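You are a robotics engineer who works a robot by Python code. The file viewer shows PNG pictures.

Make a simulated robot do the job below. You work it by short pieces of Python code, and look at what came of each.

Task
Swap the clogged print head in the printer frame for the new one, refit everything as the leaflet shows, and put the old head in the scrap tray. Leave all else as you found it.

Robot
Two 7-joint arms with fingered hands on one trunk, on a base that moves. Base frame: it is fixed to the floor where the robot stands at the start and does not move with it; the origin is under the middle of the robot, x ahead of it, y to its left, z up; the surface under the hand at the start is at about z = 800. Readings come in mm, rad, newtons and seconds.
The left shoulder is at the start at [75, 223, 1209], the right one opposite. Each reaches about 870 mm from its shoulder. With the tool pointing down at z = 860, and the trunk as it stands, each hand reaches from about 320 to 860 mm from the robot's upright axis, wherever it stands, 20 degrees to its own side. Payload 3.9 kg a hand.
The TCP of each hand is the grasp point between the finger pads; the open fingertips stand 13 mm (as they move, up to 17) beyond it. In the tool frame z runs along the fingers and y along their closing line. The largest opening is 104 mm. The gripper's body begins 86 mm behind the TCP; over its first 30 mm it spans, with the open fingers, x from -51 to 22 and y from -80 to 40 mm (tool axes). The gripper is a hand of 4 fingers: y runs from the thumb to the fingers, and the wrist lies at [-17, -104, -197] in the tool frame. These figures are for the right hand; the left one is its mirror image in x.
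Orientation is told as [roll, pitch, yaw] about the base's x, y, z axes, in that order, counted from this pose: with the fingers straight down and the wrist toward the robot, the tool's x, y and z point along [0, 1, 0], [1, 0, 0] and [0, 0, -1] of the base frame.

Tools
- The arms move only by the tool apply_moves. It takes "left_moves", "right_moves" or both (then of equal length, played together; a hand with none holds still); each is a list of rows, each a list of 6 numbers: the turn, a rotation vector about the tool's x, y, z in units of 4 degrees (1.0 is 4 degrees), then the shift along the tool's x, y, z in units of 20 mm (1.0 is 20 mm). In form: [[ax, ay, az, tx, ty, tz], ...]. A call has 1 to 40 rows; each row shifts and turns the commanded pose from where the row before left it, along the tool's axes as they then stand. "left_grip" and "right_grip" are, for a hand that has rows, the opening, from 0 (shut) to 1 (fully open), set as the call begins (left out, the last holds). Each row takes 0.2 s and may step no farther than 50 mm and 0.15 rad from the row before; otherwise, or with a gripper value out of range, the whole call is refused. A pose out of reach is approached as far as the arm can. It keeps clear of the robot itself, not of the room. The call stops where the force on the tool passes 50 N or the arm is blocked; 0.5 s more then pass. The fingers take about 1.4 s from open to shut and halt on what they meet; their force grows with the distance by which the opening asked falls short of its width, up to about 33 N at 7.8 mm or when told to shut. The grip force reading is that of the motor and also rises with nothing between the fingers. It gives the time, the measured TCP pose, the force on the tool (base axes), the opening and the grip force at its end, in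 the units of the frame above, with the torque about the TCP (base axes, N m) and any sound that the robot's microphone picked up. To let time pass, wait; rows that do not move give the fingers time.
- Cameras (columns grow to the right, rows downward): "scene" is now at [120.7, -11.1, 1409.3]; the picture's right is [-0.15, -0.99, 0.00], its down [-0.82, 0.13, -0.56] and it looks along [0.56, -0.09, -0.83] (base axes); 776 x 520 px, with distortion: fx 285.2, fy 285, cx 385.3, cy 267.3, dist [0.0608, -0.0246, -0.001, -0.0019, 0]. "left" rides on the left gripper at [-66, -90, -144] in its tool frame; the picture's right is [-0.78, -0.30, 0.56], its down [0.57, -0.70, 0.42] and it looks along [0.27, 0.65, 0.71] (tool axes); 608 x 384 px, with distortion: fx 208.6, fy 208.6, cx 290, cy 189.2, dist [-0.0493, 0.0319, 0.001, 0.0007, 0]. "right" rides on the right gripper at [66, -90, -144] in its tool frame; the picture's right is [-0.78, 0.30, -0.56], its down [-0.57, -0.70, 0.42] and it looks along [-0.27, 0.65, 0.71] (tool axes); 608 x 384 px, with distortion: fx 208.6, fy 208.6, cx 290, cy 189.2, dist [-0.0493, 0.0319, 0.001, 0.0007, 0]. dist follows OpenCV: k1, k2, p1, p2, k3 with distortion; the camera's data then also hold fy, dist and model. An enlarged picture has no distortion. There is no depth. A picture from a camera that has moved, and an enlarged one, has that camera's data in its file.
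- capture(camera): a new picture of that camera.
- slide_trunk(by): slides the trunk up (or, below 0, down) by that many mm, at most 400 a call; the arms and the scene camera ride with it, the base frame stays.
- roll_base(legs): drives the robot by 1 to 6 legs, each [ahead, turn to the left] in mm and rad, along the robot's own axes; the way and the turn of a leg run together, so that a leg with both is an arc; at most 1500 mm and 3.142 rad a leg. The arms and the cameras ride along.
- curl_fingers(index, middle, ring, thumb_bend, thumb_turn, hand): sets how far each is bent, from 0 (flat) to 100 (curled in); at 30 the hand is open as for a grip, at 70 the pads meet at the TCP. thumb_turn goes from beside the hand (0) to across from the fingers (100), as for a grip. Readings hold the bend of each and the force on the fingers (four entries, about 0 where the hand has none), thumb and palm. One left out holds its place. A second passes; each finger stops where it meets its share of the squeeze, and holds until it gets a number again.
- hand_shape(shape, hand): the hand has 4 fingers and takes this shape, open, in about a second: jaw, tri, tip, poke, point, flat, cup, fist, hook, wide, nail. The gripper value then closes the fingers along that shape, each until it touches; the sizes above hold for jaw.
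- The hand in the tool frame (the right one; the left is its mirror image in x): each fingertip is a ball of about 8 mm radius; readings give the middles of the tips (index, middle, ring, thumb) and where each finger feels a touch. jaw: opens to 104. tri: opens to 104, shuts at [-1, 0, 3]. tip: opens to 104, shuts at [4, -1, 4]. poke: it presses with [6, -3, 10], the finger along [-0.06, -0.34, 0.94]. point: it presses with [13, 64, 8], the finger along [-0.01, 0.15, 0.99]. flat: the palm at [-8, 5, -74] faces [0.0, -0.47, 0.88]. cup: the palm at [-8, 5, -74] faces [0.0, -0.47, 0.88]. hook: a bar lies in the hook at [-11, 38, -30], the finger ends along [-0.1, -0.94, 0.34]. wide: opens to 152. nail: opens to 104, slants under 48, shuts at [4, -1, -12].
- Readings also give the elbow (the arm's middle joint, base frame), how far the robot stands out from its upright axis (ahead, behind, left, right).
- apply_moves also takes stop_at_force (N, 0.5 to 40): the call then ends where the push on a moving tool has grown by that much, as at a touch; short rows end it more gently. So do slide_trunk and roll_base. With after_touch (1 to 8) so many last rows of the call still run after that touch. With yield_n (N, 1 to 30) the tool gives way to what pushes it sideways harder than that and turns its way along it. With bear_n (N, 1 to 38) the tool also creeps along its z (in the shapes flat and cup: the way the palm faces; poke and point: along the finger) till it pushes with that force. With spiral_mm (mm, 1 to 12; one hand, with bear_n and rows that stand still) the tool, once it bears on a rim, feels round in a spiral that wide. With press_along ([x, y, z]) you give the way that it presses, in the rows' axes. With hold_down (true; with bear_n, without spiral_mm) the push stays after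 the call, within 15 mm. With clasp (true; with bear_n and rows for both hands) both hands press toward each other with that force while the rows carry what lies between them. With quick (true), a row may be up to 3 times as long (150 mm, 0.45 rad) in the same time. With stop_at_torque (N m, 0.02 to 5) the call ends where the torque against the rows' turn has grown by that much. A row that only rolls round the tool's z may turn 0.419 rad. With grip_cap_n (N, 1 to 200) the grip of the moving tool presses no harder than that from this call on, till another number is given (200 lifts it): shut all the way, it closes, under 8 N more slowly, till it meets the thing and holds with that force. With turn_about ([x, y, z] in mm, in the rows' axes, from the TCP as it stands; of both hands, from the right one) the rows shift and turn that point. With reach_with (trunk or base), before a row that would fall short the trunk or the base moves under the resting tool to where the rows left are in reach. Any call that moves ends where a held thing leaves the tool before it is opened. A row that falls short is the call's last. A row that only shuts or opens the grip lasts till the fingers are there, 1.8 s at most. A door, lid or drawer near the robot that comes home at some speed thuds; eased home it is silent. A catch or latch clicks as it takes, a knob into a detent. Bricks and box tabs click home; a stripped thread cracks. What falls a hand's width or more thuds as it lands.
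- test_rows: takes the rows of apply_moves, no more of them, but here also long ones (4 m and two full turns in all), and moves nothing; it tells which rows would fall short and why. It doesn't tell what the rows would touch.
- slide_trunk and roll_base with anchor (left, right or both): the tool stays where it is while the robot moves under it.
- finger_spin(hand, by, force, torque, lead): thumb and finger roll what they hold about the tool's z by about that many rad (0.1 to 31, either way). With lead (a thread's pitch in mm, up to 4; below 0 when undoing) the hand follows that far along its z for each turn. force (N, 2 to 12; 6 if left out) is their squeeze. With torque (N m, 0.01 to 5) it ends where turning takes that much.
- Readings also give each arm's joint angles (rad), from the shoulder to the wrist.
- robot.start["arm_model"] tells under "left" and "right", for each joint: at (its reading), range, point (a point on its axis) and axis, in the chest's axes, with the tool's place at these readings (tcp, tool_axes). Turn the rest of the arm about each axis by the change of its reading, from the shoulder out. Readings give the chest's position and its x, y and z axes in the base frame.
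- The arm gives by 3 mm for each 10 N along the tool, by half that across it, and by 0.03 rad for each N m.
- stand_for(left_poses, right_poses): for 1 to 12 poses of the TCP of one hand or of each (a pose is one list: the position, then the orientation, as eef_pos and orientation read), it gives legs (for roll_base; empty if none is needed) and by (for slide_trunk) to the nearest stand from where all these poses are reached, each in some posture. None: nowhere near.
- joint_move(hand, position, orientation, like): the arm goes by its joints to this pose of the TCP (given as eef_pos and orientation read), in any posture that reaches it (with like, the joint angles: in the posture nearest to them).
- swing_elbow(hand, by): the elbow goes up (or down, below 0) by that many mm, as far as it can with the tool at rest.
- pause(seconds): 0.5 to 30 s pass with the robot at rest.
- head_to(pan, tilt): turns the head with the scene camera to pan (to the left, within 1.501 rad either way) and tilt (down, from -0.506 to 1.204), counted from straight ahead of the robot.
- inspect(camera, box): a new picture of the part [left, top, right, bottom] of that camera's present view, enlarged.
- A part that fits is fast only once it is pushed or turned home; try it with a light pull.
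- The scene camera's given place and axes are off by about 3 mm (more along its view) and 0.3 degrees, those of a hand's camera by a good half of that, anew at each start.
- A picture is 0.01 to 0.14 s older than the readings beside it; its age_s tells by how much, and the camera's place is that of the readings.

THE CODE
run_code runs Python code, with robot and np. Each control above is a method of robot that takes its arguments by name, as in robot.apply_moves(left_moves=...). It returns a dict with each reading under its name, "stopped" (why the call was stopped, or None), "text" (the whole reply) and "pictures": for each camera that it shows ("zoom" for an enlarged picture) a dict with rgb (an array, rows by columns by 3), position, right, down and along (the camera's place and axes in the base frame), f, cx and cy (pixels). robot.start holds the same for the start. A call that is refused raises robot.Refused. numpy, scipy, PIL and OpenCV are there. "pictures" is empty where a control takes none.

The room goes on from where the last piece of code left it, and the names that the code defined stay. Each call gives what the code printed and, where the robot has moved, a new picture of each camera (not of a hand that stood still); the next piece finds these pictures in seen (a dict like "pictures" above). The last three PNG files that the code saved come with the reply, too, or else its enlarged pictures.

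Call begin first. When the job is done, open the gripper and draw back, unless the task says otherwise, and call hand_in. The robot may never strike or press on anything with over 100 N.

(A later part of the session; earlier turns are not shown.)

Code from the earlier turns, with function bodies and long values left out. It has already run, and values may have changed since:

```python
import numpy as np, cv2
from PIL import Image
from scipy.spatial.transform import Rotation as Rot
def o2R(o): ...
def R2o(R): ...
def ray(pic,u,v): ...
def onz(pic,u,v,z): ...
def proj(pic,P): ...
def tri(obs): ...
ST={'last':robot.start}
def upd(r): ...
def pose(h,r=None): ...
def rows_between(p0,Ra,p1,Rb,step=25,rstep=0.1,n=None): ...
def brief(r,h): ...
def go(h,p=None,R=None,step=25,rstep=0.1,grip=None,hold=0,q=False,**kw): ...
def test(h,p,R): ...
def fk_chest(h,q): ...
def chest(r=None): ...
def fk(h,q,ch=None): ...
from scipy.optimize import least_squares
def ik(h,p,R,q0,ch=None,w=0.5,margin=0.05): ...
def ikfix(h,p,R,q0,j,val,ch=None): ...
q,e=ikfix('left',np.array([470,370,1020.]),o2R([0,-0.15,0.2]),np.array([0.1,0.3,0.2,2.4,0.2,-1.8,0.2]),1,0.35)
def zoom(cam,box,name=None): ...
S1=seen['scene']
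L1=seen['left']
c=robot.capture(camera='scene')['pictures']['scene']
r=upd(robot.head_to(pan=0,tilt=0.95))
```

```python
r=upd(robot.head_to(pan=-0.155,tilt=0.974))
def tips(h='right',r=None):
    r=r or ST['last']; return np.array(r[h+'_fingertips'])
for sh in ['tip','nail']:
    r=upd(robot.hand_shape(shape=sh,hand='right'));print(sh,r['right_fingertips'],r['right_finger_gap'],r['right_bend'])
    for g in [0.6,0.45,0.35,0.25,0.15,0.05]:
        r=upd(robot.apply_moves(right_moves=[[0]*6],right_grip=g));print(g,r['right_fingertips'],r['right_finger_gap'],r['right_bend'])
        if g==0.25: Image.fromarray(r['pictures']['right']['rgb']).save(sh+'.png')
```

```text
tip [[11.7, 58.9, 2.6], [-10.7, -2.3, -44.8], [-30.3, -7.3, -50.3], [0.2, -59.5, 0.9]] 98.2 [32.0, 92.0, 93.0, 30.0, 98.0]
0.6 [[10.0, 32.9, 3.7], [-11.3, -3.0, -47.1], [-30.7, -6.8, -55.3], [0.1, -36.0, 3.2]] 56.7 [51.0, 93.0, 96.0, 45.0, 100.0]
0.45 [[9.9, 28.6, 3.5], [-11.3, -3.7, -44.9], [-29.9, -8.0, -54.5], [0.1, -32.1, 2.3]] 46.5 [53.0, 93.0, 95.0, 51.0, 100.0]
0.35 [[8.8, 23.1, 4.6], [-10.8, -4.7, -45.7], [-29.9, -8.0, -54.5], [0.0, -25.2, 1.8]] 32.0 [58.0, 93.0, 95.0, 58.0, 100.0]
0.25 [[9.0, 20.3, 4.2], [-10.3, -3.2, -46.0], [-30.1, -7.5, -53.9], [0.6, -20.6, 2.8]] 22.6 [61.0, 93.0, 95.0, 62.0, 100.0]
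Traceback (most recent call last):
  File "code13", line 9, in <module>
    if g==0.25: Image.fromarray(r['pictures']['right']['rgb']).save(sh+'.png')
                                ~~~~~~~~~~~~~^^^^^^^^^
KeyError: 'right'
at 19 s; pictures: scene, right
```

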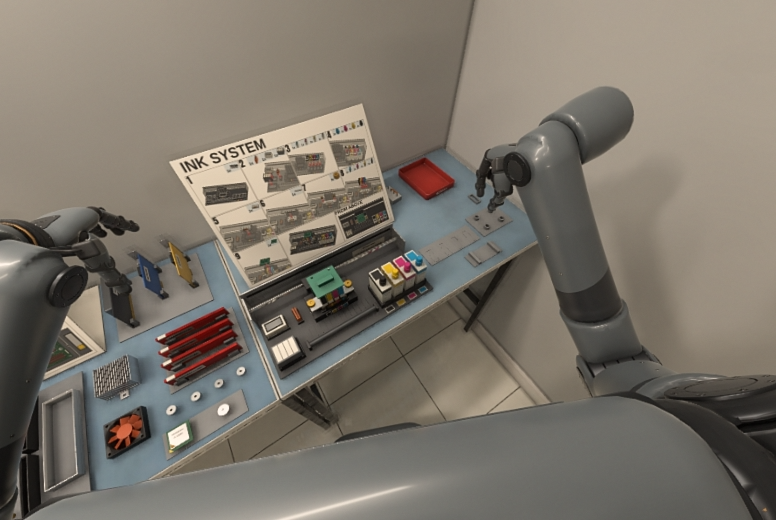

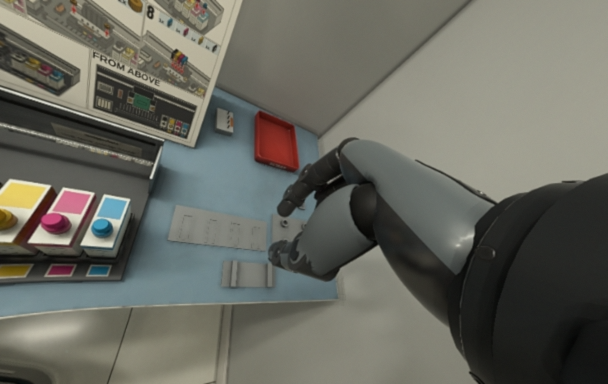

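```python
def cap(cam,name=None):
    p=robot.capture(camera=cam)['pictures'][cam]
    if name: Image.fromarray(p['rgb']).save(name)
    return p
def setgrip(g,h='right',n=2,**kw):
    return upd(robot.apply_moves(**{h+'_moves':[[0]*6]*n,h+'_grip':g},**kw))
for sh in ['tip','tri','nail']:
    r=upd(robot.hand_shape(shape=sh,hand='right'));print(sh,r['right_fingertips'],r['right_finger_gap'],r['right_bend'])
    for g in [0.6,0.45,0.35,0.25,0.15,0.05]:
        r=setgrip(g,n=4);print(g,r['right_fingertips'],r['right_finger_gap'],r['right_bend'])
        if g==0.25: zoom('right',[220,130,400,310],sh+'.png')
```

```text
tip [[12.5, 52.6, 3.6], [-10.3, -3.2, -46.0], [-29.8, -7.1, -53.9], [0.1, -56.3, 2.0]] 89.9 [35.0, 93.0, 95.0, 36.0, 98.0]
0.6 [[10.5, 37.8, 3.2], [-10.3, -3.2, -46.0], [-29.8, -7.1, -53.9], [-0.1, -40.1, 3.0]] 61.1 [47.0, 93.0, 95.0, 46.0, 100.0]
0.45 [[10.5, 29.6, 3.4], [-10.3, -3.2, -46.0], [-29.8, -7.1, -53.9], [-0.2, -31.8, 3.4]] 46.6 [53.0, 93.0, 95.0, 52.0, 100.0]
0.35 [[8.7, 24.5, 4.2], [-10.5, -3.5, -45.2], [-29.8, -7.1, -53.9], [-0.3, -26.9, 3.0]] 36.8 [57.0, 93.0, 95.0, 56.0, 100.0]
0.25 [[8.5, 20.1, 3.6], [-10.9, -4.1, -46.7], [-29.9, -6.8, -53.2], [0.6, -22.6, 2.9]] 25.6 [60.0, 93.0, 95.0, 60.0, 100.0]
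0.15 [[8.3, 15.7, 4.1], [-10.9, -4.1, -46.7], [-30.0, -7.2, -54.2], [0.3, -16.3, 3.2]] 15.3 [65.0, 93.0, 95.0, 64.0, 100.0]
0.05 [[8.2, 10.4, 3.5], [-10.9, -4.1, -46.7], [-30.0, -7.2, -54.2], [0.6, -11.2, 3.3]] 5.2 [68.0, 93.0, 95.0, 68.0, 100.0]
tri [[12.1, 53.8, 4.2], [-10.7, 52.9, 3.9], [-30.0, -7.2, -54.2], [0.4, -58.6, 1.2]] 91.8 [33.0, 35.0, 95.0, 36.0, 98.0]
0.6 [[10.6, 38.1, 3.8], [-11.5, 39.3, 4.4], [-30.0, -7.2, -54.2], [0.7, -40.4, 4.0]] 63.5 [46.0, 46.0, 95.0, 45.0, 100.0]
0.45 [[10.1, 30.5, 4.0], [-10.6, 31.4, 2.5], [-29.5, -6.9, -53.9], [0.2, -32.5, 2.5]] 46.9 [52.0, 52.0, 95.0, 51.0, 100.0]
0.35 [[9.5, 26.0, 3.8], [-11.0, 25.4, 3.9], [-30.0, -6.7, -53.2], [0.3, -27.2, 3.2]] 36.4 [56.0, 56.0, 95.0, 56.0, 100.0]
0.25 [[9.3, 20.1, 4.3], [-11.6, 20.7, 4.1], [-30.0, -6.7, -53.2], [0.1, -21.9, 2.2]] 24.1 [60.0, 60.0, 95.0, 61.0, 100.0]
0.15 [[8.6, 16.1, 4.5], [-11.6, 16.0, 4.4], [-30.0, -6.7, -53.2], [-0.7, -16.1, 2.9]] 15.1 [64.0, 64.0, 95.0, 65.0, 100.0]
0.05 [[8.8, 11.3, 3.4], [-10.8, 10.6, 3.5], [-30.0, -6.7, -53.2], [-0.3, -10.8, 2.7]] 5.1 [68.0, 68.0, 95.0, 68.0, 100.0]
nail [[12.5, 56.9, 3.1], [-11.2, -5.0, -42.9], [-30.0, -6.7, -53.2], [-0.2, -58.6, 1.4]] 96.3 [31.0, 92.0, 95.0, 35.0, 98.0]
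0.6 [[8.7, 25.4, -9.5], [-10.9, -4.6, -47.0], [-30.5, -6.0, -54.6], [1.3, -26.7, -11.1]] 31.9 [66.0, 94.0, 96.0, 48.0, 100.0]
0.45 [[9.2, 30.1, -11.9], [-10.9, -4.6, -45.2], [-29.9, -7.3, -54.1], [-0.5, -31.9, -13.1]] 46.2 [62.0, 93.0, 95.0, 40.0, 100.0]
0.35 [[10.4, 25.0, -11.7], [-11.6, -3.2, -45.3], [-29.9, -7.3, -54.1], [1.8, -27.2, -13.5]] 36.7 [68.0, 93.0, 95.0, 47.0, 100.0]
0.25 [[8.6, 20.6, -11.4], [-11.6, -3.2, -45.3], [-29.9, -7.3, -54.1], [0.7, -22.1, -12.9]] 25.9 [71.0, 93.0, 95.0, 50.0, 100.0]
0.15 [[9.0, 14.4, -12.6], [-11.6, -3.2, -45.3], [-29.9, -7.3, -54.1], [0.2, -17.1, -12.9]] 15.4 [73.0, 93.0, 95.0, 50.0, 100.0]
0.05 [[8.8, 9.4, -12.5], [-11.6, -3.2, -45.3], [-29.9, -7.3, -54.1], [0.5, -12.3, -12.5]] 4.4 [75.0, 93.0, 95.0, 50.0, 100.0]
at 49 s; pictures: scene, right, tip.png, tri.png, nail.png
```

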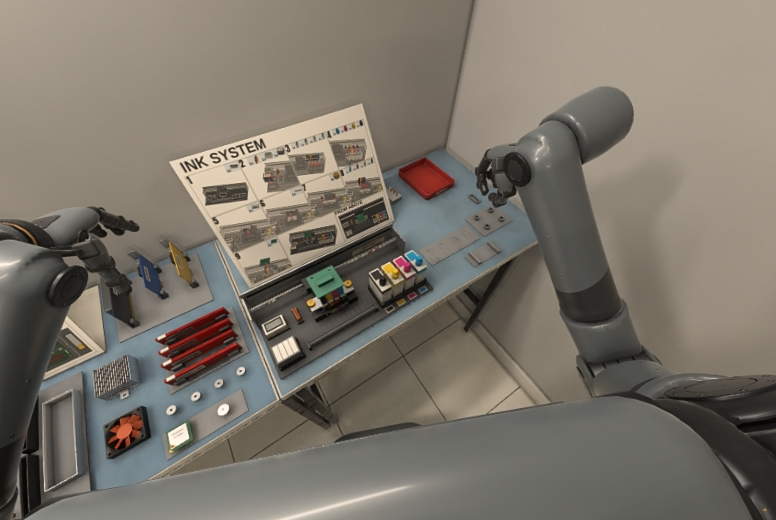

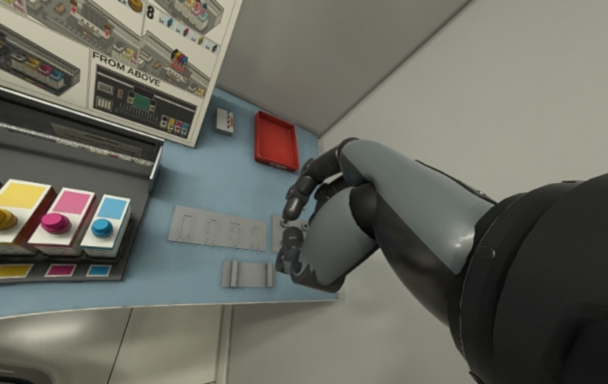

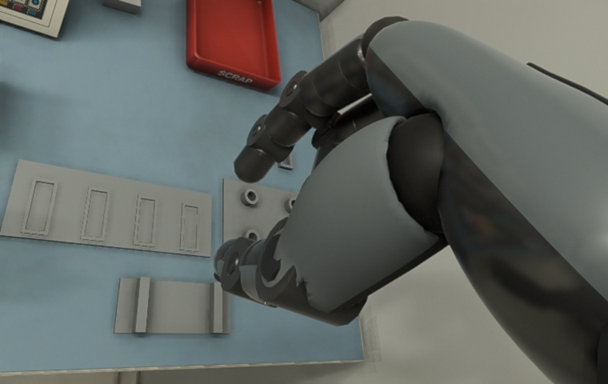

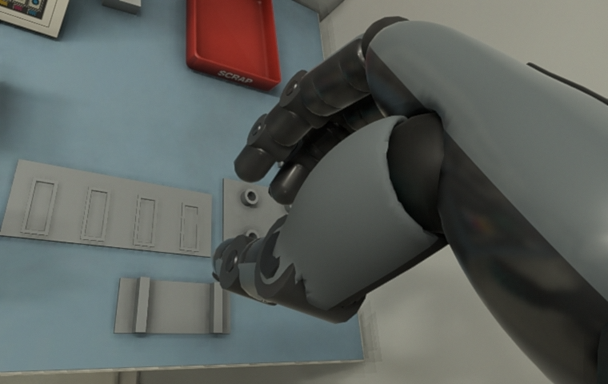

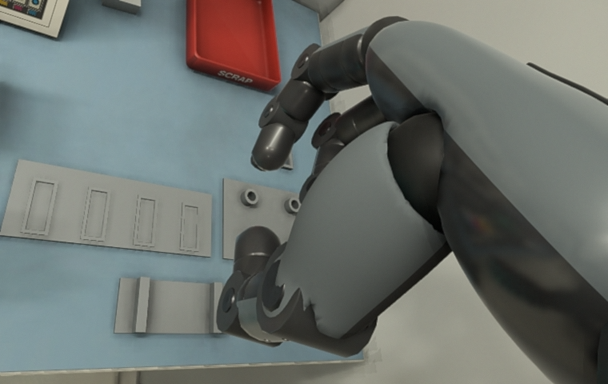

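```python
import time, pickle
TH=0.41
def W(n,t,z): return np.array([n*np.cos(TH)-t*np.sin(TH),n*np.sin(TH)+t*np.cos(TH),z])
def T(P): P=np.array(P,float); return np.stack([P[...,0]*np.cos(TH)+P[...,1]*np.sin(TH),-P[...,0]*np.sin(TH)+P[...,1]*np.cos(TH),P[...,2]],-1)
def RT(yaw=0,pitch=0,roll=0): return o2R([roll,pitch,TH+yaw])
r=upd(robot.hand_shape(shape='tip',hand='right'));r=setgrip(0.3)
def zoom_at(cam,P,k=3,name=None,base=None):
    b=base or cap(cam);H,Wd=b['rgb'].shape[:2];u,v=proj(b,P)[0]
    w,h=Wd/k,H/k;l=np.clip(u-w/2,0,Wd-w);t=np.clip(v-h/2,0,H-h)
    z=zoom(cam,[round(l),round(t),round(l+w),round(t+h)],name)
    z['cam']=cam
    if cam!='scene': z['tcp']=pose(cam)
    else: z['head']=ST['last']['head pan, tilt'];z['chest']=chest()
    return z
CAR=W(437,-174,860)
t0=time.time()
r=go('right',W(400,-260,970),RT(0),hold=2)
print(r['right_joint angles'],time.time()-t0)
z=zoom_at('right',CAR,3,'a.png');print(time.time()-t0)
print({k:v for k,v in z.items() if k!='rgb'})
```

```text
right pos [470.3 -80.3 968.2] ori [-0.001, 0.005, 0.414] F [-0.7, 0.3, -0.1] T [0.02, 0.01, -0.01] gap 30.0 gf 0.0 ff [0.0, 0.1, 0.0, 0.1, 0.0, 0.0] | stop: None
[0.26, 0.41, -0.536, 2.351, 0.3, -1.688, 0.445] 1.1998648643493652
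2.762646436691284
{'position': array([ 365. ,  -55. , 1111.6]), 'right': array([ 0.58, -0.59,  0.56]), 'down': array([-0.41, -0.81, -0.42]), 'along': array([ 0.7 ,  0.01, -0.71]), 'f': 612.3, 'cx': 596.1, 'cy': 178.3, 'age_s': 0.018, 'cam': 'right', 'tcp': (array([470.3, -80.3, 968.2]), array([[-0.4 ,  0.92, -0.  ],
       [ 0.92,  0.4 , -0.  ],
       [-0.  , -0.  , -1.  ]]))}
at 54 s; pictures: scene, right, a.png
```

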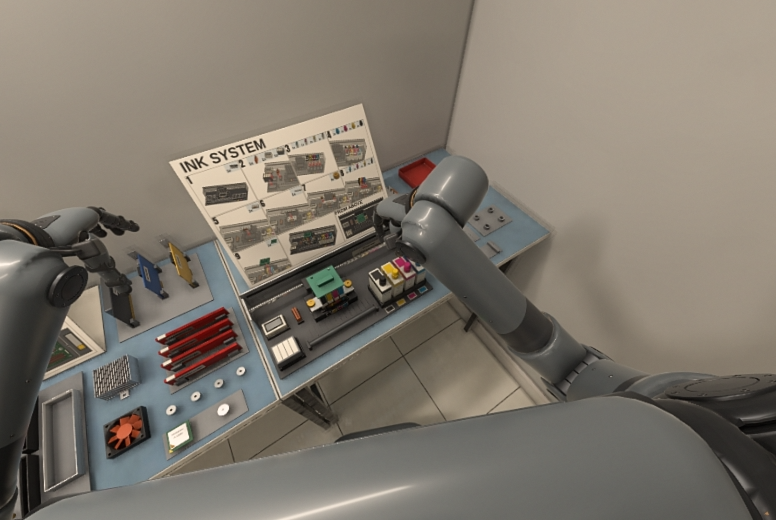

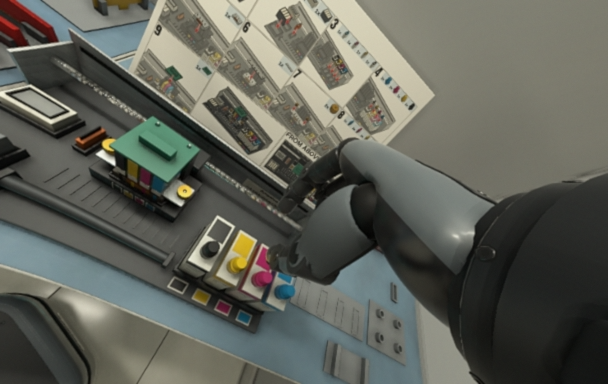

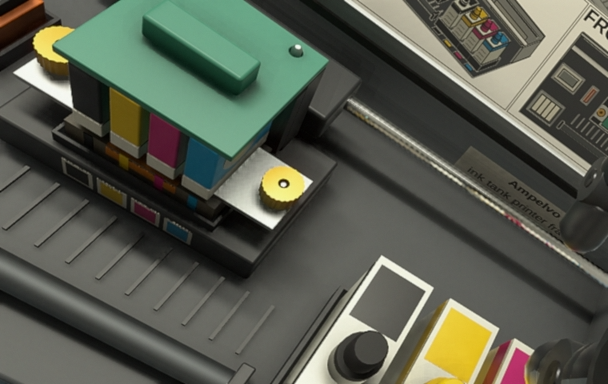

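```python
CAR=W(455,-150,870)
LEAF=[W(620,-100,890),W(630,-280,900),W(680,-200,990)]
VIEWS=[]
def collect(tag,cam='right'):
    b=cap(cam);H,Wd=b['rgb'].shape[:2]
    out=[]
    for i,P in enumerate([CAR]+LEAF):
        u,v=proj(b,P)[0]
        if 0<u<Wd and 0<v<H:
            z=zoom_at(cam,P,4 if cam=='right' else 6,base=b);z['tag']=tag;z['i']=i;VIEWS.append(z);out.append(z)
    return out
collect('s0','scene');collect('p0')
poses=[(W(420,-200,950),RT(0.0)),(W(440,-150,960),RT(0.6)),(W(460,-230,960),RT(-0.5)),(W(470,-120,970),RT(0,-0.35)),(W(450,-100,950),RT(-0.3,0,0.3)),(W(480,-250,960),RT(0.7,0,-0.25))]
for k,(p,R) in enumerate(poses):
    tr=test('right',p,R)
    if 'every row' not in tr['text']: continue
    r=go('right',p,R,hold=3);o=collect('p%d'%(k+1))
print(len(VIEWS))
def mosaic(ims,cols,name,sc=1):
    h,w=ims[0].shape[:2];ims=[cv2.resize(i,(int(w*sc),int(h*sc)),interpolation=cv2.INTER_AREA) for i in ims]
    while len(ims)%cols: ims.append(np.zeros_like(ims[0]))
    Image.fromarray(np.vstack([np.hstack(ims[i:i+cols]) for i in range(0,len(ims),cols)])).save(name)
mosaic([v['rgb'] for v in VIEWS if v['i']==0 and v['cam']=='right'],2,'a.png')
```

```text
[464.91 -16.01 950.  ] every row is in reach
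right fingertips at the last pose, as now bent (base frame): [[482.0, 2.0, 948.0], [467.0, -26.0, 998.0], [471.0, -45.0, 1006.0], [444.0, -24.0, 949.0]]
right pos [466.6 -15.4 950.5] ori [0.006, 0.0, 0.405] F [-0.1, 0.7, 0.0] T [0.01, 0.0, 0.0] gap 30.0 gf 0.0 ff [0.0, 0.0, 0.0, 0.0, 0.0, 0.1] | stop: None
[463.32  37.82 960.  ] every row is in reach
right fingertips at the last pose, as now bent (base frame): [[466.0, 62.0, 957.0], [470.0, 30.0, 1007.0], [484.0, 17.0, 1015.0], [450.0, 18.0, 958.0]]
right pos [463.   38.8 961.1] ori [-0.005, -0.001, 1.007] F [-0.2, -0.3, -0.8] T [0.01, 0.0, -0.01] gap 30.0 gf 0.0 ff [0.0, 0.0, 0.0, 0.0, 0.0, 0.1] | stop: None
[513.56 -27.58 960.  ] every row is in reach
right fingertips at the last pose, as now bent (base frame): [[536.0, -21.0, 956.0], [509.0, -38.0, 1006.0], [504.0, -57.0, 1014.0], [489.0, -26.0, 957.0]]
right pos [512.8 -26.  959.4] ori [-0.003, 0.001, -0.087] F [1.0, 0.7, -0.6] T [0.0, 0.0, 0.03] gap 30.0 gf 0.0 ff [0.0, 0.0, 0.0, 0.0, 0.1, 0.0] | stop: None
[478.88  77.29 970.  ] every row is in reach
right fingertips at the last pose, as now bent (base frame): [[496.0, 92.0, 975.0], [466.0, 58.0, 1013.0], [468.0, 38.0, 1019.0], [459.0, 67.0, 960.0]]
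right pos [478.9  75.7 971.4] ori [0.0, -0.353, 0.416] F [-0.7, -0.1, 0.4] T [0.0, -0.02, 0.02] gap 30.0 gf 0.0 ff [0.1, 0.1, 0.0, 0.0, 0.0, 0.0] | stop: None
[452.57  87.66 950.  ] every row is in reach
right fingertips at the last pose, as now bent (base frame): [[473.0, 99.0, 948.0], [452.0, 63.0, 990.0], [450.0, 42.0, 992.0], [429.0, 86.0, 946.0]]
right pos [452.1  87.9 949.7] ori [0.298, 0.004, 0.104] F [-0.3, 0.2, -0.3] T [0.01, 0.0, 0.0] gap 30.0 gf 0.1 ff [0.0, 0.0, 0.0, 0.1, 0.0, 0.0] | stop: None
[539.87 -37.95 960.  ] every row is in reach
right fingertips at the last pose, as now bent (base frame): [[544.0, -15.0, 953.0], [539.0, -41.0, 1007.0], [552.0, -52.0, 1019.0], [531.0, -60.0, 956.0]]
right pos [540.4 -38.  958.7] ori [-0.25, -0.001, 1.109] F [0.2, -0.1, -0.7] T [-0.03, 0.0, -0.01] gap 30.0 gf 0.1 ff [0.0, 0.0, 0.0, 0.1, 0.0, 0.0] | stop: None
32
at 67 s; pictures: scene, right, a.png
```

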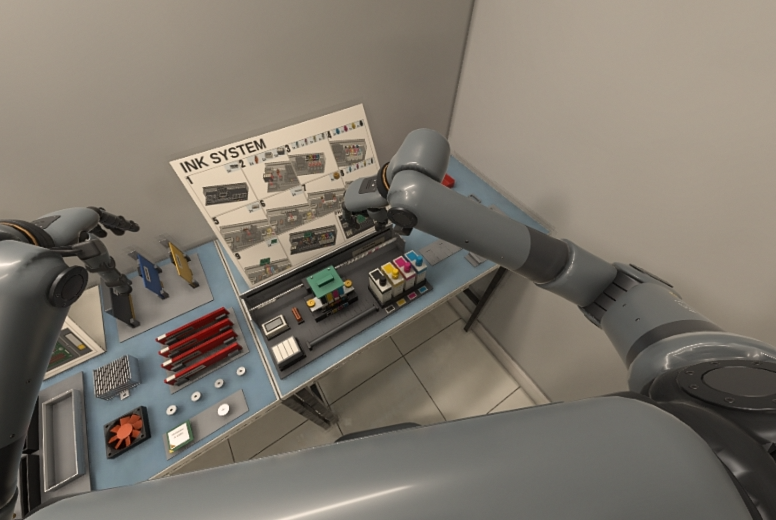

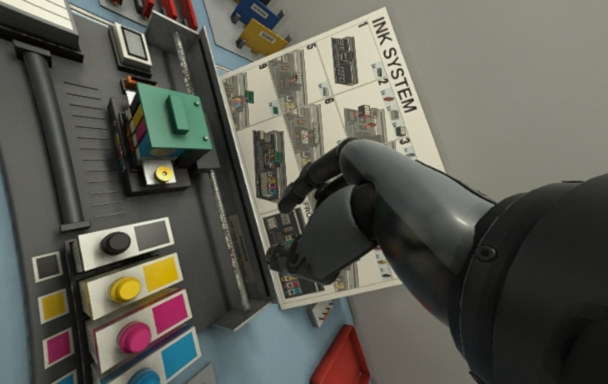

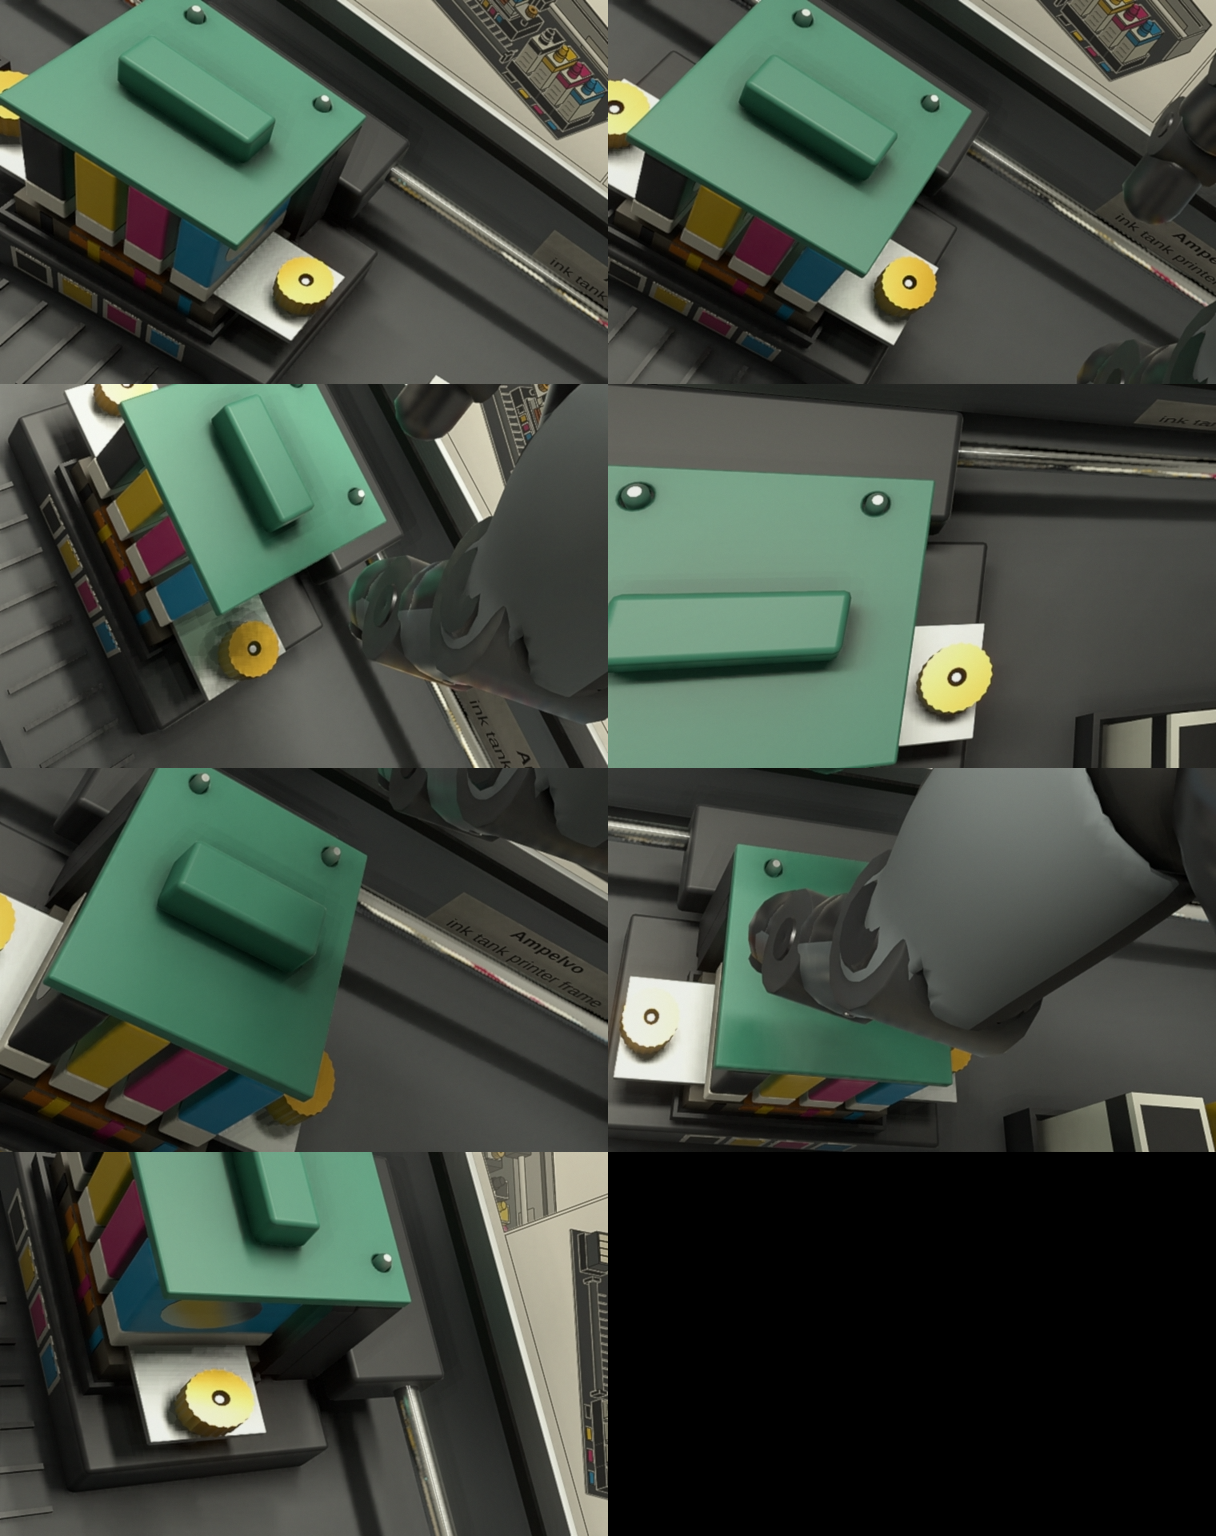

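```python
def rectify(pic,O,U,V,w,h,s):
    a,b=np.meshgrid(np.arange(w)*s,np.arange(h)*s)
    P=O+a[...,None]*U+b[...,None]*V
    uv=proj(pic,P.reshape(-1,3)) if pic.get('dist') is not None else None
    if uv is None:
        Q=P.reshape(-1,3)-pic['position'];zz=Q@pic['along']
        uv=np.c_[Q@pic['right']/zz*pic['f']+pic['cx'],Q@pic['down']/zz*pic['f']+pic['cy']]
    uv=uv.reshape(h,w,2).astype(np.float32)
    return cv2.remap(pic['rgb'],uv[...,0],uv[...,1],cv2.INTER_CUBIC),uv
O=W(718,40,1068);U=W(0,-1,0);V=W(-141,0,-263);V/=np.linalg.norm(V)
s=0.35;w=int(450/s);h=int(300/s)
sift=cv2.SIFT_create(contrastThreshold=0.03)
LV=[v for v in VIEWS if v['i']>0]
feat=[]
for v in LV:
    im,uv=rectify(v,O,U,V,w,h,s)
    H,Wd=v['rgb'].shape[:2]
    m=((uv[...,0]>6)&(uv[...,0]<Wd-6)&(uv[...,1]>6)&(uv[...,1]<H-6)).astype(np.uint8)
    k,d=sift.detectAndCompute(cv2.cvtColor(im,cv2.COLOR_RGB2GRAY),m)
    xy=np.array([q.pt for q in k],np.float32).reshape(-1,2)
    px=np.c_[cv2.remap(uv[...,0],xy[:,0:1],xy[:,1:2],cv2.INTER_LINEAR),cv2.remap(uv[...,1],xy[:,0:1],xy[:,1:2],cv2.INTER_LINEAR)] if len(xy) else xy
    feat.append((xy,px,d))
pairs=[]
bf=cv2.BFMatcher()
for i in range(len(LV)):
    for j in range(i+1,len(LV)):
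        if LV[i]['tag']==LV[j]['tag'] or len(feat[i][0])<10 or len(feat[j][0])<10: continue
        ms=[a for a,b in bf.knnMatch(feat[i][2],feat[j][2],k=2) if a.distance<0.7*b.distance]
        ms=[a for a in ms if np.linalg.norm(feat[i][0][a.queryIdx]-feat[j][0][a.trainIdx])<60]
        if len(ms)<15: continue
        A=np.array([feat[i][0][a.queryIdx] for a in ms]);B=np.array([feat[j][0][a.trainIdx] for a in ms])
        Hh,inl=cv2.findHomography(A,B,cv2.RANSAC,1.2)
        ms=[a for a,k in zip(ms,inl.ravel()) if k]
        if len(ms)<15: continue
        ms=[ms[k] for k in np.random.permutation(len(ms))[:40]]
        pairs.append((i,j,np.array([feat[i][1][a.queryIdx] for a in ms]),np.array([feat[j][1][a.trainIdx] for a in ms])))
print(len(pairs),[(LV[i]['tag'],LV[j]['tag'],len(a)) for i,j,a,b in pairs])
```

```text
187 [('s0', 'p0', 40), ('s0', 'p0', 40), ('s0', 'p0', 40), ('s0', 'p1', 40), ('s0', 'p1', 40), ('s0', 'p1', 40), ('s0', 'p2', 40), ('s0', 'p2', 22), ('s0', 'p3', 40), ('s0', 'p3', 40), ('s0', 'p3', 30), ('s0', 'p4', 40), ('s0', 'p4', 40), ('s0', 'p4', 40), ('s0', 'p5', 40), ('s0', 'p5', 40), ('s0', 'p5', 40), ('s0', 'p6', 40), ('s0', 'p6', 40), ('s0', 'p6', 40), ('s0', 'p0', 40), ('s0', 'p0', 40), ('s0', 'p0', 40), ('s0', 'p1', 40), ('s0', 'p1', 40), ('s0', 'p1', 40), ('s0', 'p2', 40), ('s0', 'p3', 40), ('s0', 'p3', 40), ('s0', 'p3', 40), ('s0', 'p4', 40), ('s0', 'p4', 40), ('s0', 'p4', 40), ('s0', 'p5', 40), ('s0', 'p5', 40), ('s0', 'p5', 40), ('s0', 'p6', 40), ('s0', 'p6', 40), ('s0', 'p6', 40), ('s0', 'p0', 40), ('s0', 'p0', 40), ('s0', 'p0', 40), ('s0', 'p1', 40), ('s0', 'p1', 40), ('s0', 'p1', 40), ('s0', 'p2', 40), ('s0', 'p2', 40), ('s0', 'p3', 40), ('s0', 'p3', 40), ('s0', 'p4', 23), ('s0', 'p4', 18), ('s0', 'p4', 40), ('s0', 'p5', 40), ('s0', 'p5',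 40), ('s0', 'p5', 40), ('s0', 'p6', 40), ('s0', 'p6', 40), ('p0', 'p1', 40), ('p0', 'p1', 40), ('p0', 'p1', 40), ('p0', 'p2', 40), ('p0', 'p3', 40), ('p0', 'p3', 40), ('p0', 'p3', 40), ('p0', 'p4', 40), ('p0', 'p4', 40), ('p0', 'p4', 40), ('p0', 'p5', 40), ('p0', 'p5', 40), ('p0', 'p5', 40), ('p0', 'p6', 40), ('p0', 'p6', 40), ('p0', 'p1', 40), ('p0', 'p1', 40), ('p0', 'p1', 40), ('p0', 'p2', 40), ('p0', 'p3', 40), ('p0', 'p3', 40), ('p0', 'p3', 40), ('p0', 'p4', 40), ('p0', 'p4', 40), ('p0', 'p4', 23), ('p0', 'p5', 30), ('p0', 'p5', 40), ('p0', 'p5', 40), ('p0', 'p6', 40), ('p0', 'p6', 40), ('p0', 'p6', 22), ('p0', 'p1', 40), ('p0', 'p1', 40), ('p0', 'p1', 40), ('p0', 'p2', 29), ('p0', 'p3', 40), ('p0', 'p3', 40), ('p0', 'p3', 40), ('p0', 'p4', 40), ('p0', 'p4', 33), ('p0', 'p4', 40), ('p0', 'p5', 40), ('p0', 'p5', 40), ('p0', 'p5', 40), ('p0', 'p6', 40), ('p0', 'p6', 40), ('p1', 'p2', 40), ('p1', 'p3', 40), ('p1', 'p3', 40), ('p1', 'p3', 40), ('p1', 'p4', 40), ('p1', 'p4', 40), ('p1', 'p4', 40), ('p1', 'p5', 40), ('p1', 'p5', 40), ('p1', 'p5', 40), ('p1', 'p6', 40), ('p1', 'p6', 40), ('p1', 'p3', 40), ('p1', 'p3', 40), ('p1', 'p3', 40), ('p1', 'p4', 40), ('p1', 'p4', 40), ('p1', 'p4', 22), ('p1', 'p5', 34), ('p1', 'p5', 40), ('p1', 'p5', 40), ('p1', 'p6', 40), ('p1', 'p6', 40), ('p1', 'p6', 19), ('p1', 'p2', 21), ('p1', 'p3', 40), ('p1', 'p3', 40), ('p1', 'p3', 40), ('p1', 'p4', 40), ('p1', 'p4', 27), ('p1', 'p4', 40), ('p1', 'p5', 40), ('p1', 'p5', 40), ('p1', 'p5', 40), ('p1', 'p6', 40), ('p1', 'p6', 40), ('p2', 'p3', 40), ('p2', 'p4', 40), ('p2', 'p5', 40), ('p2', 'p6', 40), ('p2', 'p3', 40), ('p2', 'p6', 40), ('p2', 'p4', 40), ('p2', 'p5', 20), ('p2', 'p6', 40), ('p3', 'p4', 40), ('p3', 'p4', 40), ('p3', 'p4', 40), ('p3', 'p5', 40), ('p3', 'p5', 40), ('p3', 'p5',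 40), ('p3', 'p6', 40), ('p3', 'p6', 40), ('p3', 'p4', 40), ('p3', 'p4', 16), ('p3', 'p5', 20), ('p3', 'p5', 40), ('p3', 'p5', 40), ('p3', 'p6', 40), ('p3', 'p6', 17), ('p3', 'p4', 20), ('p3', 'p5', 30), ('p3', 'p5', 40), ('p3', 'p5', 40), ('p3', 'p6', 28), ('p4', 'p5', 40), ('p4', 'p5', 19), ('p4', 'p5', 40), ('p4', 'p6', 40), ('p4', 'p6', 40), ('p4', 'p6', 40), ('p4', 'p6', 15), ('p4', 'p5', 40), ('p4', 'p5', 20), ('p4', 'p5', 40), ('p4', 'p6', 40), ('p4', 'p6', 40), ('p5', 'p6', 40), ('p5', 'p6', 40), ('p5', 'p6', 40), ('p5', 'p6', 15), ('p5', 'p6', 40), ('p5', 'p6', 40), ('p5', 'p6', 40)]
at 67 s; pictures: none, as the robot has not moved
```

```python
def camR(p):
    M=np.array([p['right'],p['down'],p['along']],float).T;u,_,vt=np.linalg.svd(M);return u@vt
tags=sorted(set(v['tag'] for v in VIEWS))
def adj(v,x):
    d=x[0:6] if v['cam']=='right' else x[6:12]
    R=camR(v);pos=v['position']+R@d[3:6];R=R@Rot.from_rotvec(d[:3]*1e-3).as_matrix()
    k=tags.index(v['tag']);e=x[15+6*k:21+6*k]
    c=v['tcp'][0] if v['cam']!='scene' else pos
    E=Rot.from_rotvec(e[:3]*1e-3).as_matrix()
    return c+E@(pos-c)+e[3:],E@R
N0=np.cross(U,V)
def resid(x,rep=False):
    Nn=N0+x[12]*1e-3*U+x[13]*1e-3*V;Nn/=np.linalg.norm(Nn);P0=O+220*U+150*V+x[14]*N0
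    cams=[adj(v,x) for v in LV];out=[]
    def hit(i,px):
        v=LV[i];o,R=cams[i];d=np.c_[(px[:,0]-v['cx'])/v['f'],(px[:,1]-v['cy'])/v['f'],np.ones(len(px))]@R.T
        return o+d*(((P0-o)@Nn)/(d@Nn))[:,None]
    for i,j,a,b in pairs:
        D=hit(i,a)-hit(j,b);out.append(np.c_[D@U,D@V].ravel())
    out=np.concatenate(out)
    if rep: return out
    pri=np.r_[x[0:3]/3,x[3:6]/1.7,x[6:9]/5,x[9:12]/3,(x[15:].reshape(-1,6)/np.array([1,1,1,.2,.2,.2])).ravel()]
    return np.r_[out/0.15/6,pri]
x0=np.zeros(15+6*len(tags))
print('before',np.std(resid(x0,True)))
sol=least_squares(resid,x0,loss='soft_l1',x_scale=1.0)
x=sol.x;print('after',np.std(resid(x,True)))
cov=np.linalg.inv(sol.jac.T@sol.jac)
print('right',x[:6],np.sqrt(np.diag(cov))[:6]);print('scene',x[6:12],np.sqrt(np.diag(cov))[6:12]);print(x[12:15]);print(x[15:].reshape(-1,6))
```

```text
before 2.136593299970601
after 0.11212964689945155
right [-2.42 -2.47  0.44  0.25  0.67 -0.98] [1.37 1.35 1.6  0.6  0.5  0.6 ]
scene [ 1.89 -0.27  0.46 -1.59 -1.28 -4.32] [1.93 1.85 1.88 1.25 1.24 1.27]
[-2.07 29.85  2.82]
[[ 2.97  0.19  2.51 -1.68  0.67  0.14]
 [-0.28  1.26  1.27 -0.01  0.17 -0.99]
 [-1.32 -1.48 -0.62  0.23 -0.2   0.1 ]
 [-0.66 -0.49 -0.3   0.63 -0.1   0.1 ]
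 [ 1.59 -0.08 -0.3  -0.04 -0.12  0.3 ]
 [ 0.27  0.01 -1.14 -0.23 -0.03 -0.09]
 [-0.72  0.19  0.19  0.07  0.04 -1.31]
 [ 0.01 -0.07 -0.01 -0.    0.01  0.01]]
at 67 s; pictures: none, as the robot has not moved
```

```python
CV={v['tag']:v for v in VIEWS if v['i']==0}
Image.fromarray(CV['s0']['rgb']).save('a.png')
OBS=dict(pinL=dict(p0=(195,13),p1=(196,15),p3=(27,108),p4=(204,11),p5=(166,96)),
pinR=dict(p0=(324,101),p1=(325,100),p2=(360,110),p3=(269,116),p4=(337,84),p6=(387,106)),
studR=dict(p0=(305,280),p1=(301,283),p2=(253,264),p3=(349,293),p6=(221,246)),
studL=dict(p1=(7,109),p5=(43,249)),
cBR=dict(p0=(365,117),p1=(364,111),p2=(385,133),p3=(326,97),p4=(367,88),p6=(410,149)),
cFR=dict(p0=(236,243),p1=(258,270),p2=(215,226),p4=(313,323),p5=(343,313),p6=(169,140)),
cFL=dict(p1=(20,135),p2=(121,17),p4=(47,209),p5=(107,295)))
def blob(im,u,v,r=7):
    g=im.astype(float).min(2);u0,v0=int(round(u)),int(round(v))
    ys,xs=np.mgrid[max(0,v0-r):v0+r+1,max(0,u0-r):u0+r+1];p=g[ys,xs]*(((xs-u)**2+(ys-v)**2)<=r*r)
    m=p>0.75*p.max();return xs[m].mean(),ys[m].mean()
for k in ['pinL','pinR','studR','studL']:
    for t,(u,v) in OBS[k].items(): OBS[k][t]=blob(CV[t]['rgb'],u,v,5)
def tri2(obs,x):
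    A=np.zeros((3,3));b=np.zeros(3);cs=[]
    for t,(u,vv) in obs.items():
        v=CV[t];o,R=adj(v,x);d=R@np.array([(u-v['cx'])/v['f'],(vv-v['cy'])/v['f'],1]);d/=np.linalg.norm(d)
        M=np.eye(3)-np.outer(d,d);A+=M;b+=M@o;cs.append((o,M))
    P=np.linalg.solve(A,b);return P,np.array([M@(P-o) for o,M in cs])
def resid2(x):
    out=resid(x,True)
    pri=np.r_[x[0:3]/3,x[3:6]/1.7,x[6:9]/5,x[9:12]/3,(x[15:].reshape(-1,6)/np.array([1.5,1.5,1.5,.5,.5,.5])).ravel()]
    return np.r_[out/0.12/5,pri,np.concatenate([tri2(o,x)[1].ravel() for o in OBS.values()])/0.2]
for k,o in OBS.items():
    P,e=tri2(o,x);print(k,T(P),np.linalg.norm(e,axis=1))
sol=least_squares(resid2,x,loss='soft_l1');x=sol.x
cov=np.linalg.inv(sol.jac.T@sol.jac)
print('right',x[:6],np.sqrt(np.diag(cov))[:6]);print('scene',x[6:12],np.sqrt(np.diag(cov))[6:12]);print(x[12:15]);print(x[15:].reshape(-1,6))
for k,o in OBS.items():
    P,e=tri2(o,x);print(k,T(P),np.linalg.norm(e,axis=1))
```

```text
pinL [465.39 -98.28 897.66] [0.33 0.18 0.22 0.17 0.15]
pinR [ 465.34 -138.14  898.25] [0.41 0.09 0.08 0.19 0.09 0.25]
studR [ 431.5  -163.23  861.09] [0.3  0.04 0.06 0.13 0.2 ]
studL [431.17 -73.39 861.09] [0.02 0.02]
cBR [ 470.95 -148.7   895.02] [0.64 0.44 0.99 0.13 0.09 0.09]
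cFR [ 414.02 -148.57  894.55] [0.42 0.55 1.65 0.63 0.43 0.19]
cFL [414.02 -87.56 893.33] [0.26 0.35 0.23 0.16]
right [-1.63 -2.55 -0.12  0.8   0.39 -0.64] [1.63 1.55 1.94 0.98 0.66 1.  ]
scene [ 2.26 -0.71 -0.08 -1.9  -1.91 -0.97] [2.17 2.12 2.35 1.31 1.41 2.07]
[-2.35 29.29  0.45]
[[ 1.15  1.54  0.71 -1.85  1.67  0.67]
 [-0.24  0.63  1.09  0.01  0.26 -1.04]
 [-1.32 -1.38  0.06  0.46 -0.66  0.14]
 [-0.66 -0.45 -0.46  0.21  0.08  0.17]
 [ 1.9   0.47 -0.06  0.25 -0.63  0.43]
 [ 0.5  -0.58 -1.11 -0.31 -0.39 -0.17]
 [-0.69 -0.37  0.02 -0.05  0.32 -1.22]
 [ 0.02 -0.19  0.04  0.03  0.04  0.05]]
pinL [464.88 -98.74 899.9 ] [0.1  0.05 0.11 0.1  0.11]
pinR [ 464.95 -138.32  900.33] [0.1  0.02 0.19 0.16 0.11 0.13]
studR [ 431.43 -163.22  863.5 ] [0.05 0.07 0.15 0.1  0.13]
studL [431.13 -74.11 863.12] [0.02 0.02]
cBR [ 470.51 -148.78  897.12] [0.35 0.39 0.81 0.09 0.11 0.07]
cFR [ 414.07 -148.66  896.63] [0.06 0.49 1.49 0.6  0.31 0.34]
cFL [414.12 -88.24 895.01] [0.19 0.28 0.2  0.1 ]
at 67 s; pictures: a.png
```

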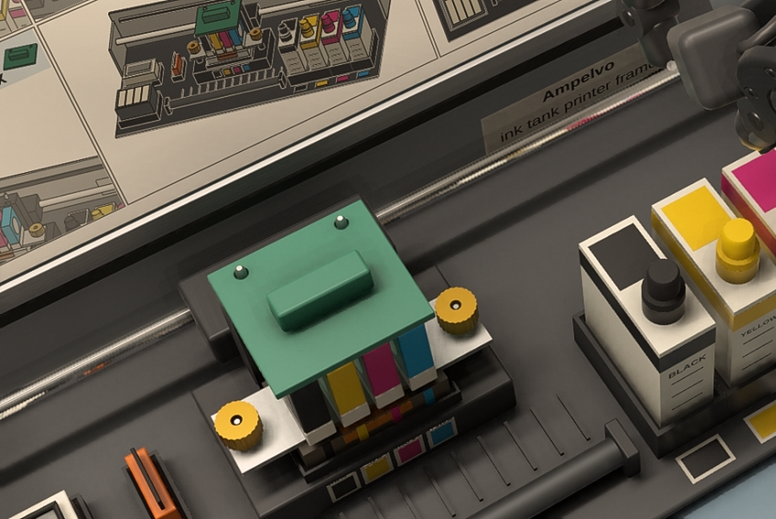

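```python
for k,uv in dict(pinL=(240,270),pinR=(341,219),studL=(237,419),studR=(455,304)).items(): OBS[k]['s0']=blob(CV['s0']['rgb'],*uv,4)
OBS['cFR'].pop('p2');OBS['cBR'].pop('p2')
def resid3(x):
    P={k:tri2(OBS[k],x)[0] for k in ['pinL','pinR','studL','studR']}
    return np.r_[resid2(x),(np.linalg.norm(P['studL']-P['studR'])-90)/0.15,(np.linalg.norm(P['pinL']-P['pinR'])-40)/0.15]
sol=least_squares(resid3,x,loss='soft_l1');x=sol.x
cov=np.linalg.inv(sol.jac.T@sol.jac)
print('right',x[:6],np.sqrt(np.diag(cov))[:6]);print('scene',x[6:12],np.sqrt(np.diag(cov))[6:12]);print(x[15:].reshape(-1,6))
LM={}
for k,o in OBS.items():
    P,e=tri2(o,x);LM[k]=P;print(k,T(P),np.linalg.norm(e,axis=1))
for k,o in dict(hBL=dict(p1=(164,55),s0=(268,297),p0=(149,37),p4=(195,74)),hBR=dict(p1=(289,135),s0=(363,249),p3=(242,209),p0=(273,118)),hFR=dict(p1=(265,169),p3=(230,273),p0=(246,148)),hFL=dict(p1=(132,93),p0=(119,62),p4=(159,126))).items():
    P,e=tri2(o,x);print(k,T(P),np.linalg.norm(e,axis=1))
XC=x.copy()
def fix(p):
    p=dict(p);cam=p['cam']
    if p.get('fixed') or cam=='left' and 'XL' not in globals(): return p
    d=XC[0:6] if cam=='right' else XC[6:12] if cam=='scene' else XL
    R=camR(p);p['position']=p['position']+R@d[3:6];R=R@Rot.from_rotvec(d[:3]*1e-3).as_matrix()
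    p['right'],p['down'],p['along']=R.T;p['fixed']=True;return p
r=go('right',W(400,-430,950),RT(0),hold=3)
b=cap('right')
A1=fix(zoom_at('right',W(420,-466,800),3,'a.png',b));A2=fix(zoom_at('right',W(400,-570,800),3,'b.png',b));A3=fix(zoom_at('right',W(673,-446,810),5,'c.png',b))
```

```text
right [-2.12 -2.8   0.35 -0.15  0.86 -0.68] [1.65 1.51 1.94 0.77 0.71 0.98]
scene [ 2.31 -0.13  0.62 -1.74 -0.48 -4.63] [2.11 2.08 2.35 1.29 1.2  1.39]
[[ 1.2   1.59  0.81 -1.79  0.9   0.79]
 [-0.25  0.69  1.1   0.03  0.13 -1.07]
 [-1.24 -1.64 -0.46  0.37 -0.26  0.17]
 [-0.78 -0.34 -0.32  0.76 -0.1   0.18]
 [ 1.83  0.59  0.04 -0.22 -0.21  0.43]
 [ 0.42 -0.58 -1.12 -0.26 -0.09 -0.24]
 [-0.41 -0.34  0.19  0.21  0.   -1.35]
 [ 0.01 -0.19 -0.04 -0.02  0.05  0.07]]
pinL [465.43 -98.07 897.28] [0.13 0.09 0.12 0.07 0.13 0.15]
pinR [ 465.46 -138.03  897.68] [0.1  0.05 0.06 0.16 0.13 0.11 0.18]
studR [ 431.64 -163.11  860.41] [0.05 0.07 0.04 0.09 0.13 0.06]
studL [431.26 -73.22 860.51] [0.04 0.13 0.12]
cBR [ 471.07 -148.75  894.32] [0.23 0.27 0.1  0.06 0.12]
cFR [ 414.36 -148.62  893.98] [0.26 0.26 0.34 0.11 0.34]
cFL [414.13 -87.39 892.49] [0.24 0.33 0.22 0.12]
hBL [ 444.24 -100.66  904.84] [0.29 0.6  0.08 0.32]
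hBR [ 443.56 -136.13  906.93] [0.49 1.85 0.97 0.62]
hFR [ 433.07 -135.75  904.47] [0.17 0.18 0.16]
hFL [434.86 -99.56 899.23] [0.75 1.42 0.91]
right pos [ 539.  -234.5  950.6] ori [-0.001, -0.007, 0.412] F [-0.1, 0.7, 0.6] T [-0.02, -0.01, -0.02] gap 30.0 gf 0.0 ff [0.0, 0.1, 0.0, 0.0, 0.0, 0.1] | stop: None
at 70 s; pictures: scene, right, a.png, b.png, c.png
```

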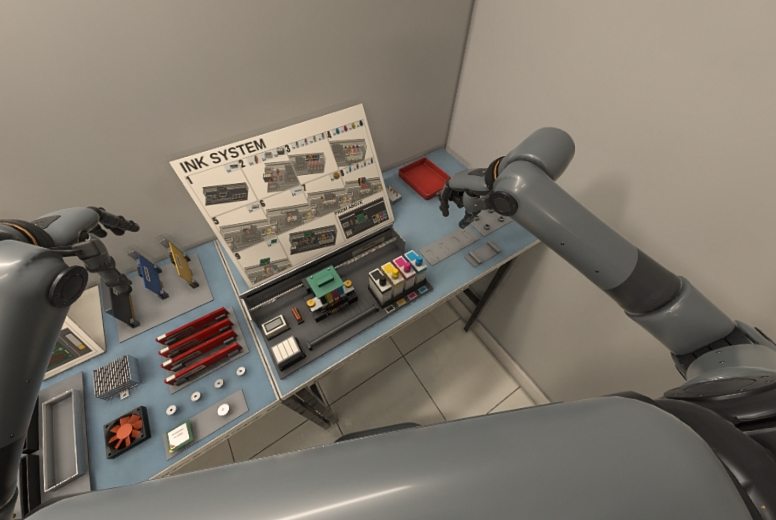

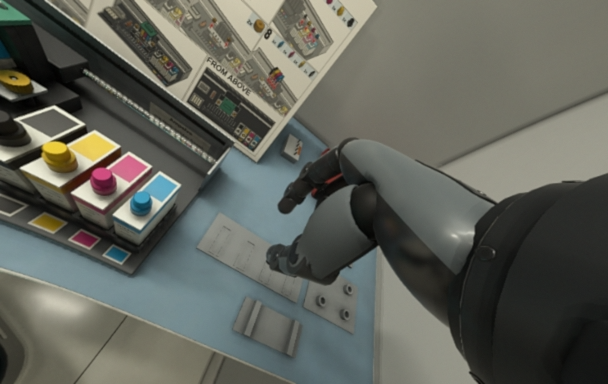

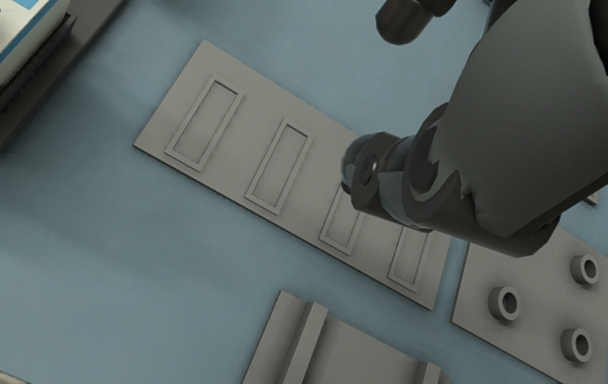

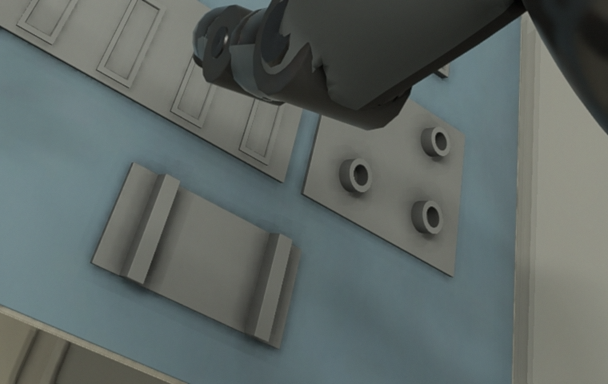

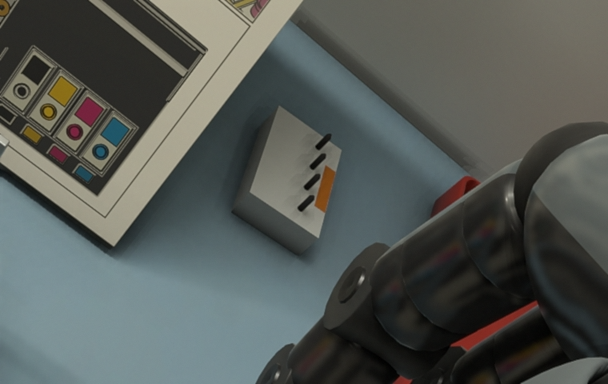

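```python
r=go('right',W(440,-560,940),RT(-0.3),hold=3)
b=cap('right')
B1=fix(zoom_at('right',W(420,-466,800),2.2,'a.png',b));B2=fix(zoom_at('right',W(350,-522,800),3,'b.png',b));B3=fix(zoom_at('right',W(673,-446,810),5,'c.png',b))
```

```text
right pos [ 627.8 -339.4  939.1] ori [0.003, 0.0, 0.11] F [0.1, 0.2, 0.8] T [-0.04, 0.0, -0.01] gap 30.0 gf 0.1 ff [0.0, 0.0, 0.1, 0.0, 0.0, 0.0] | stop: None
at 71 s; pictures: scene, right, a.png, b.png, c.png
```

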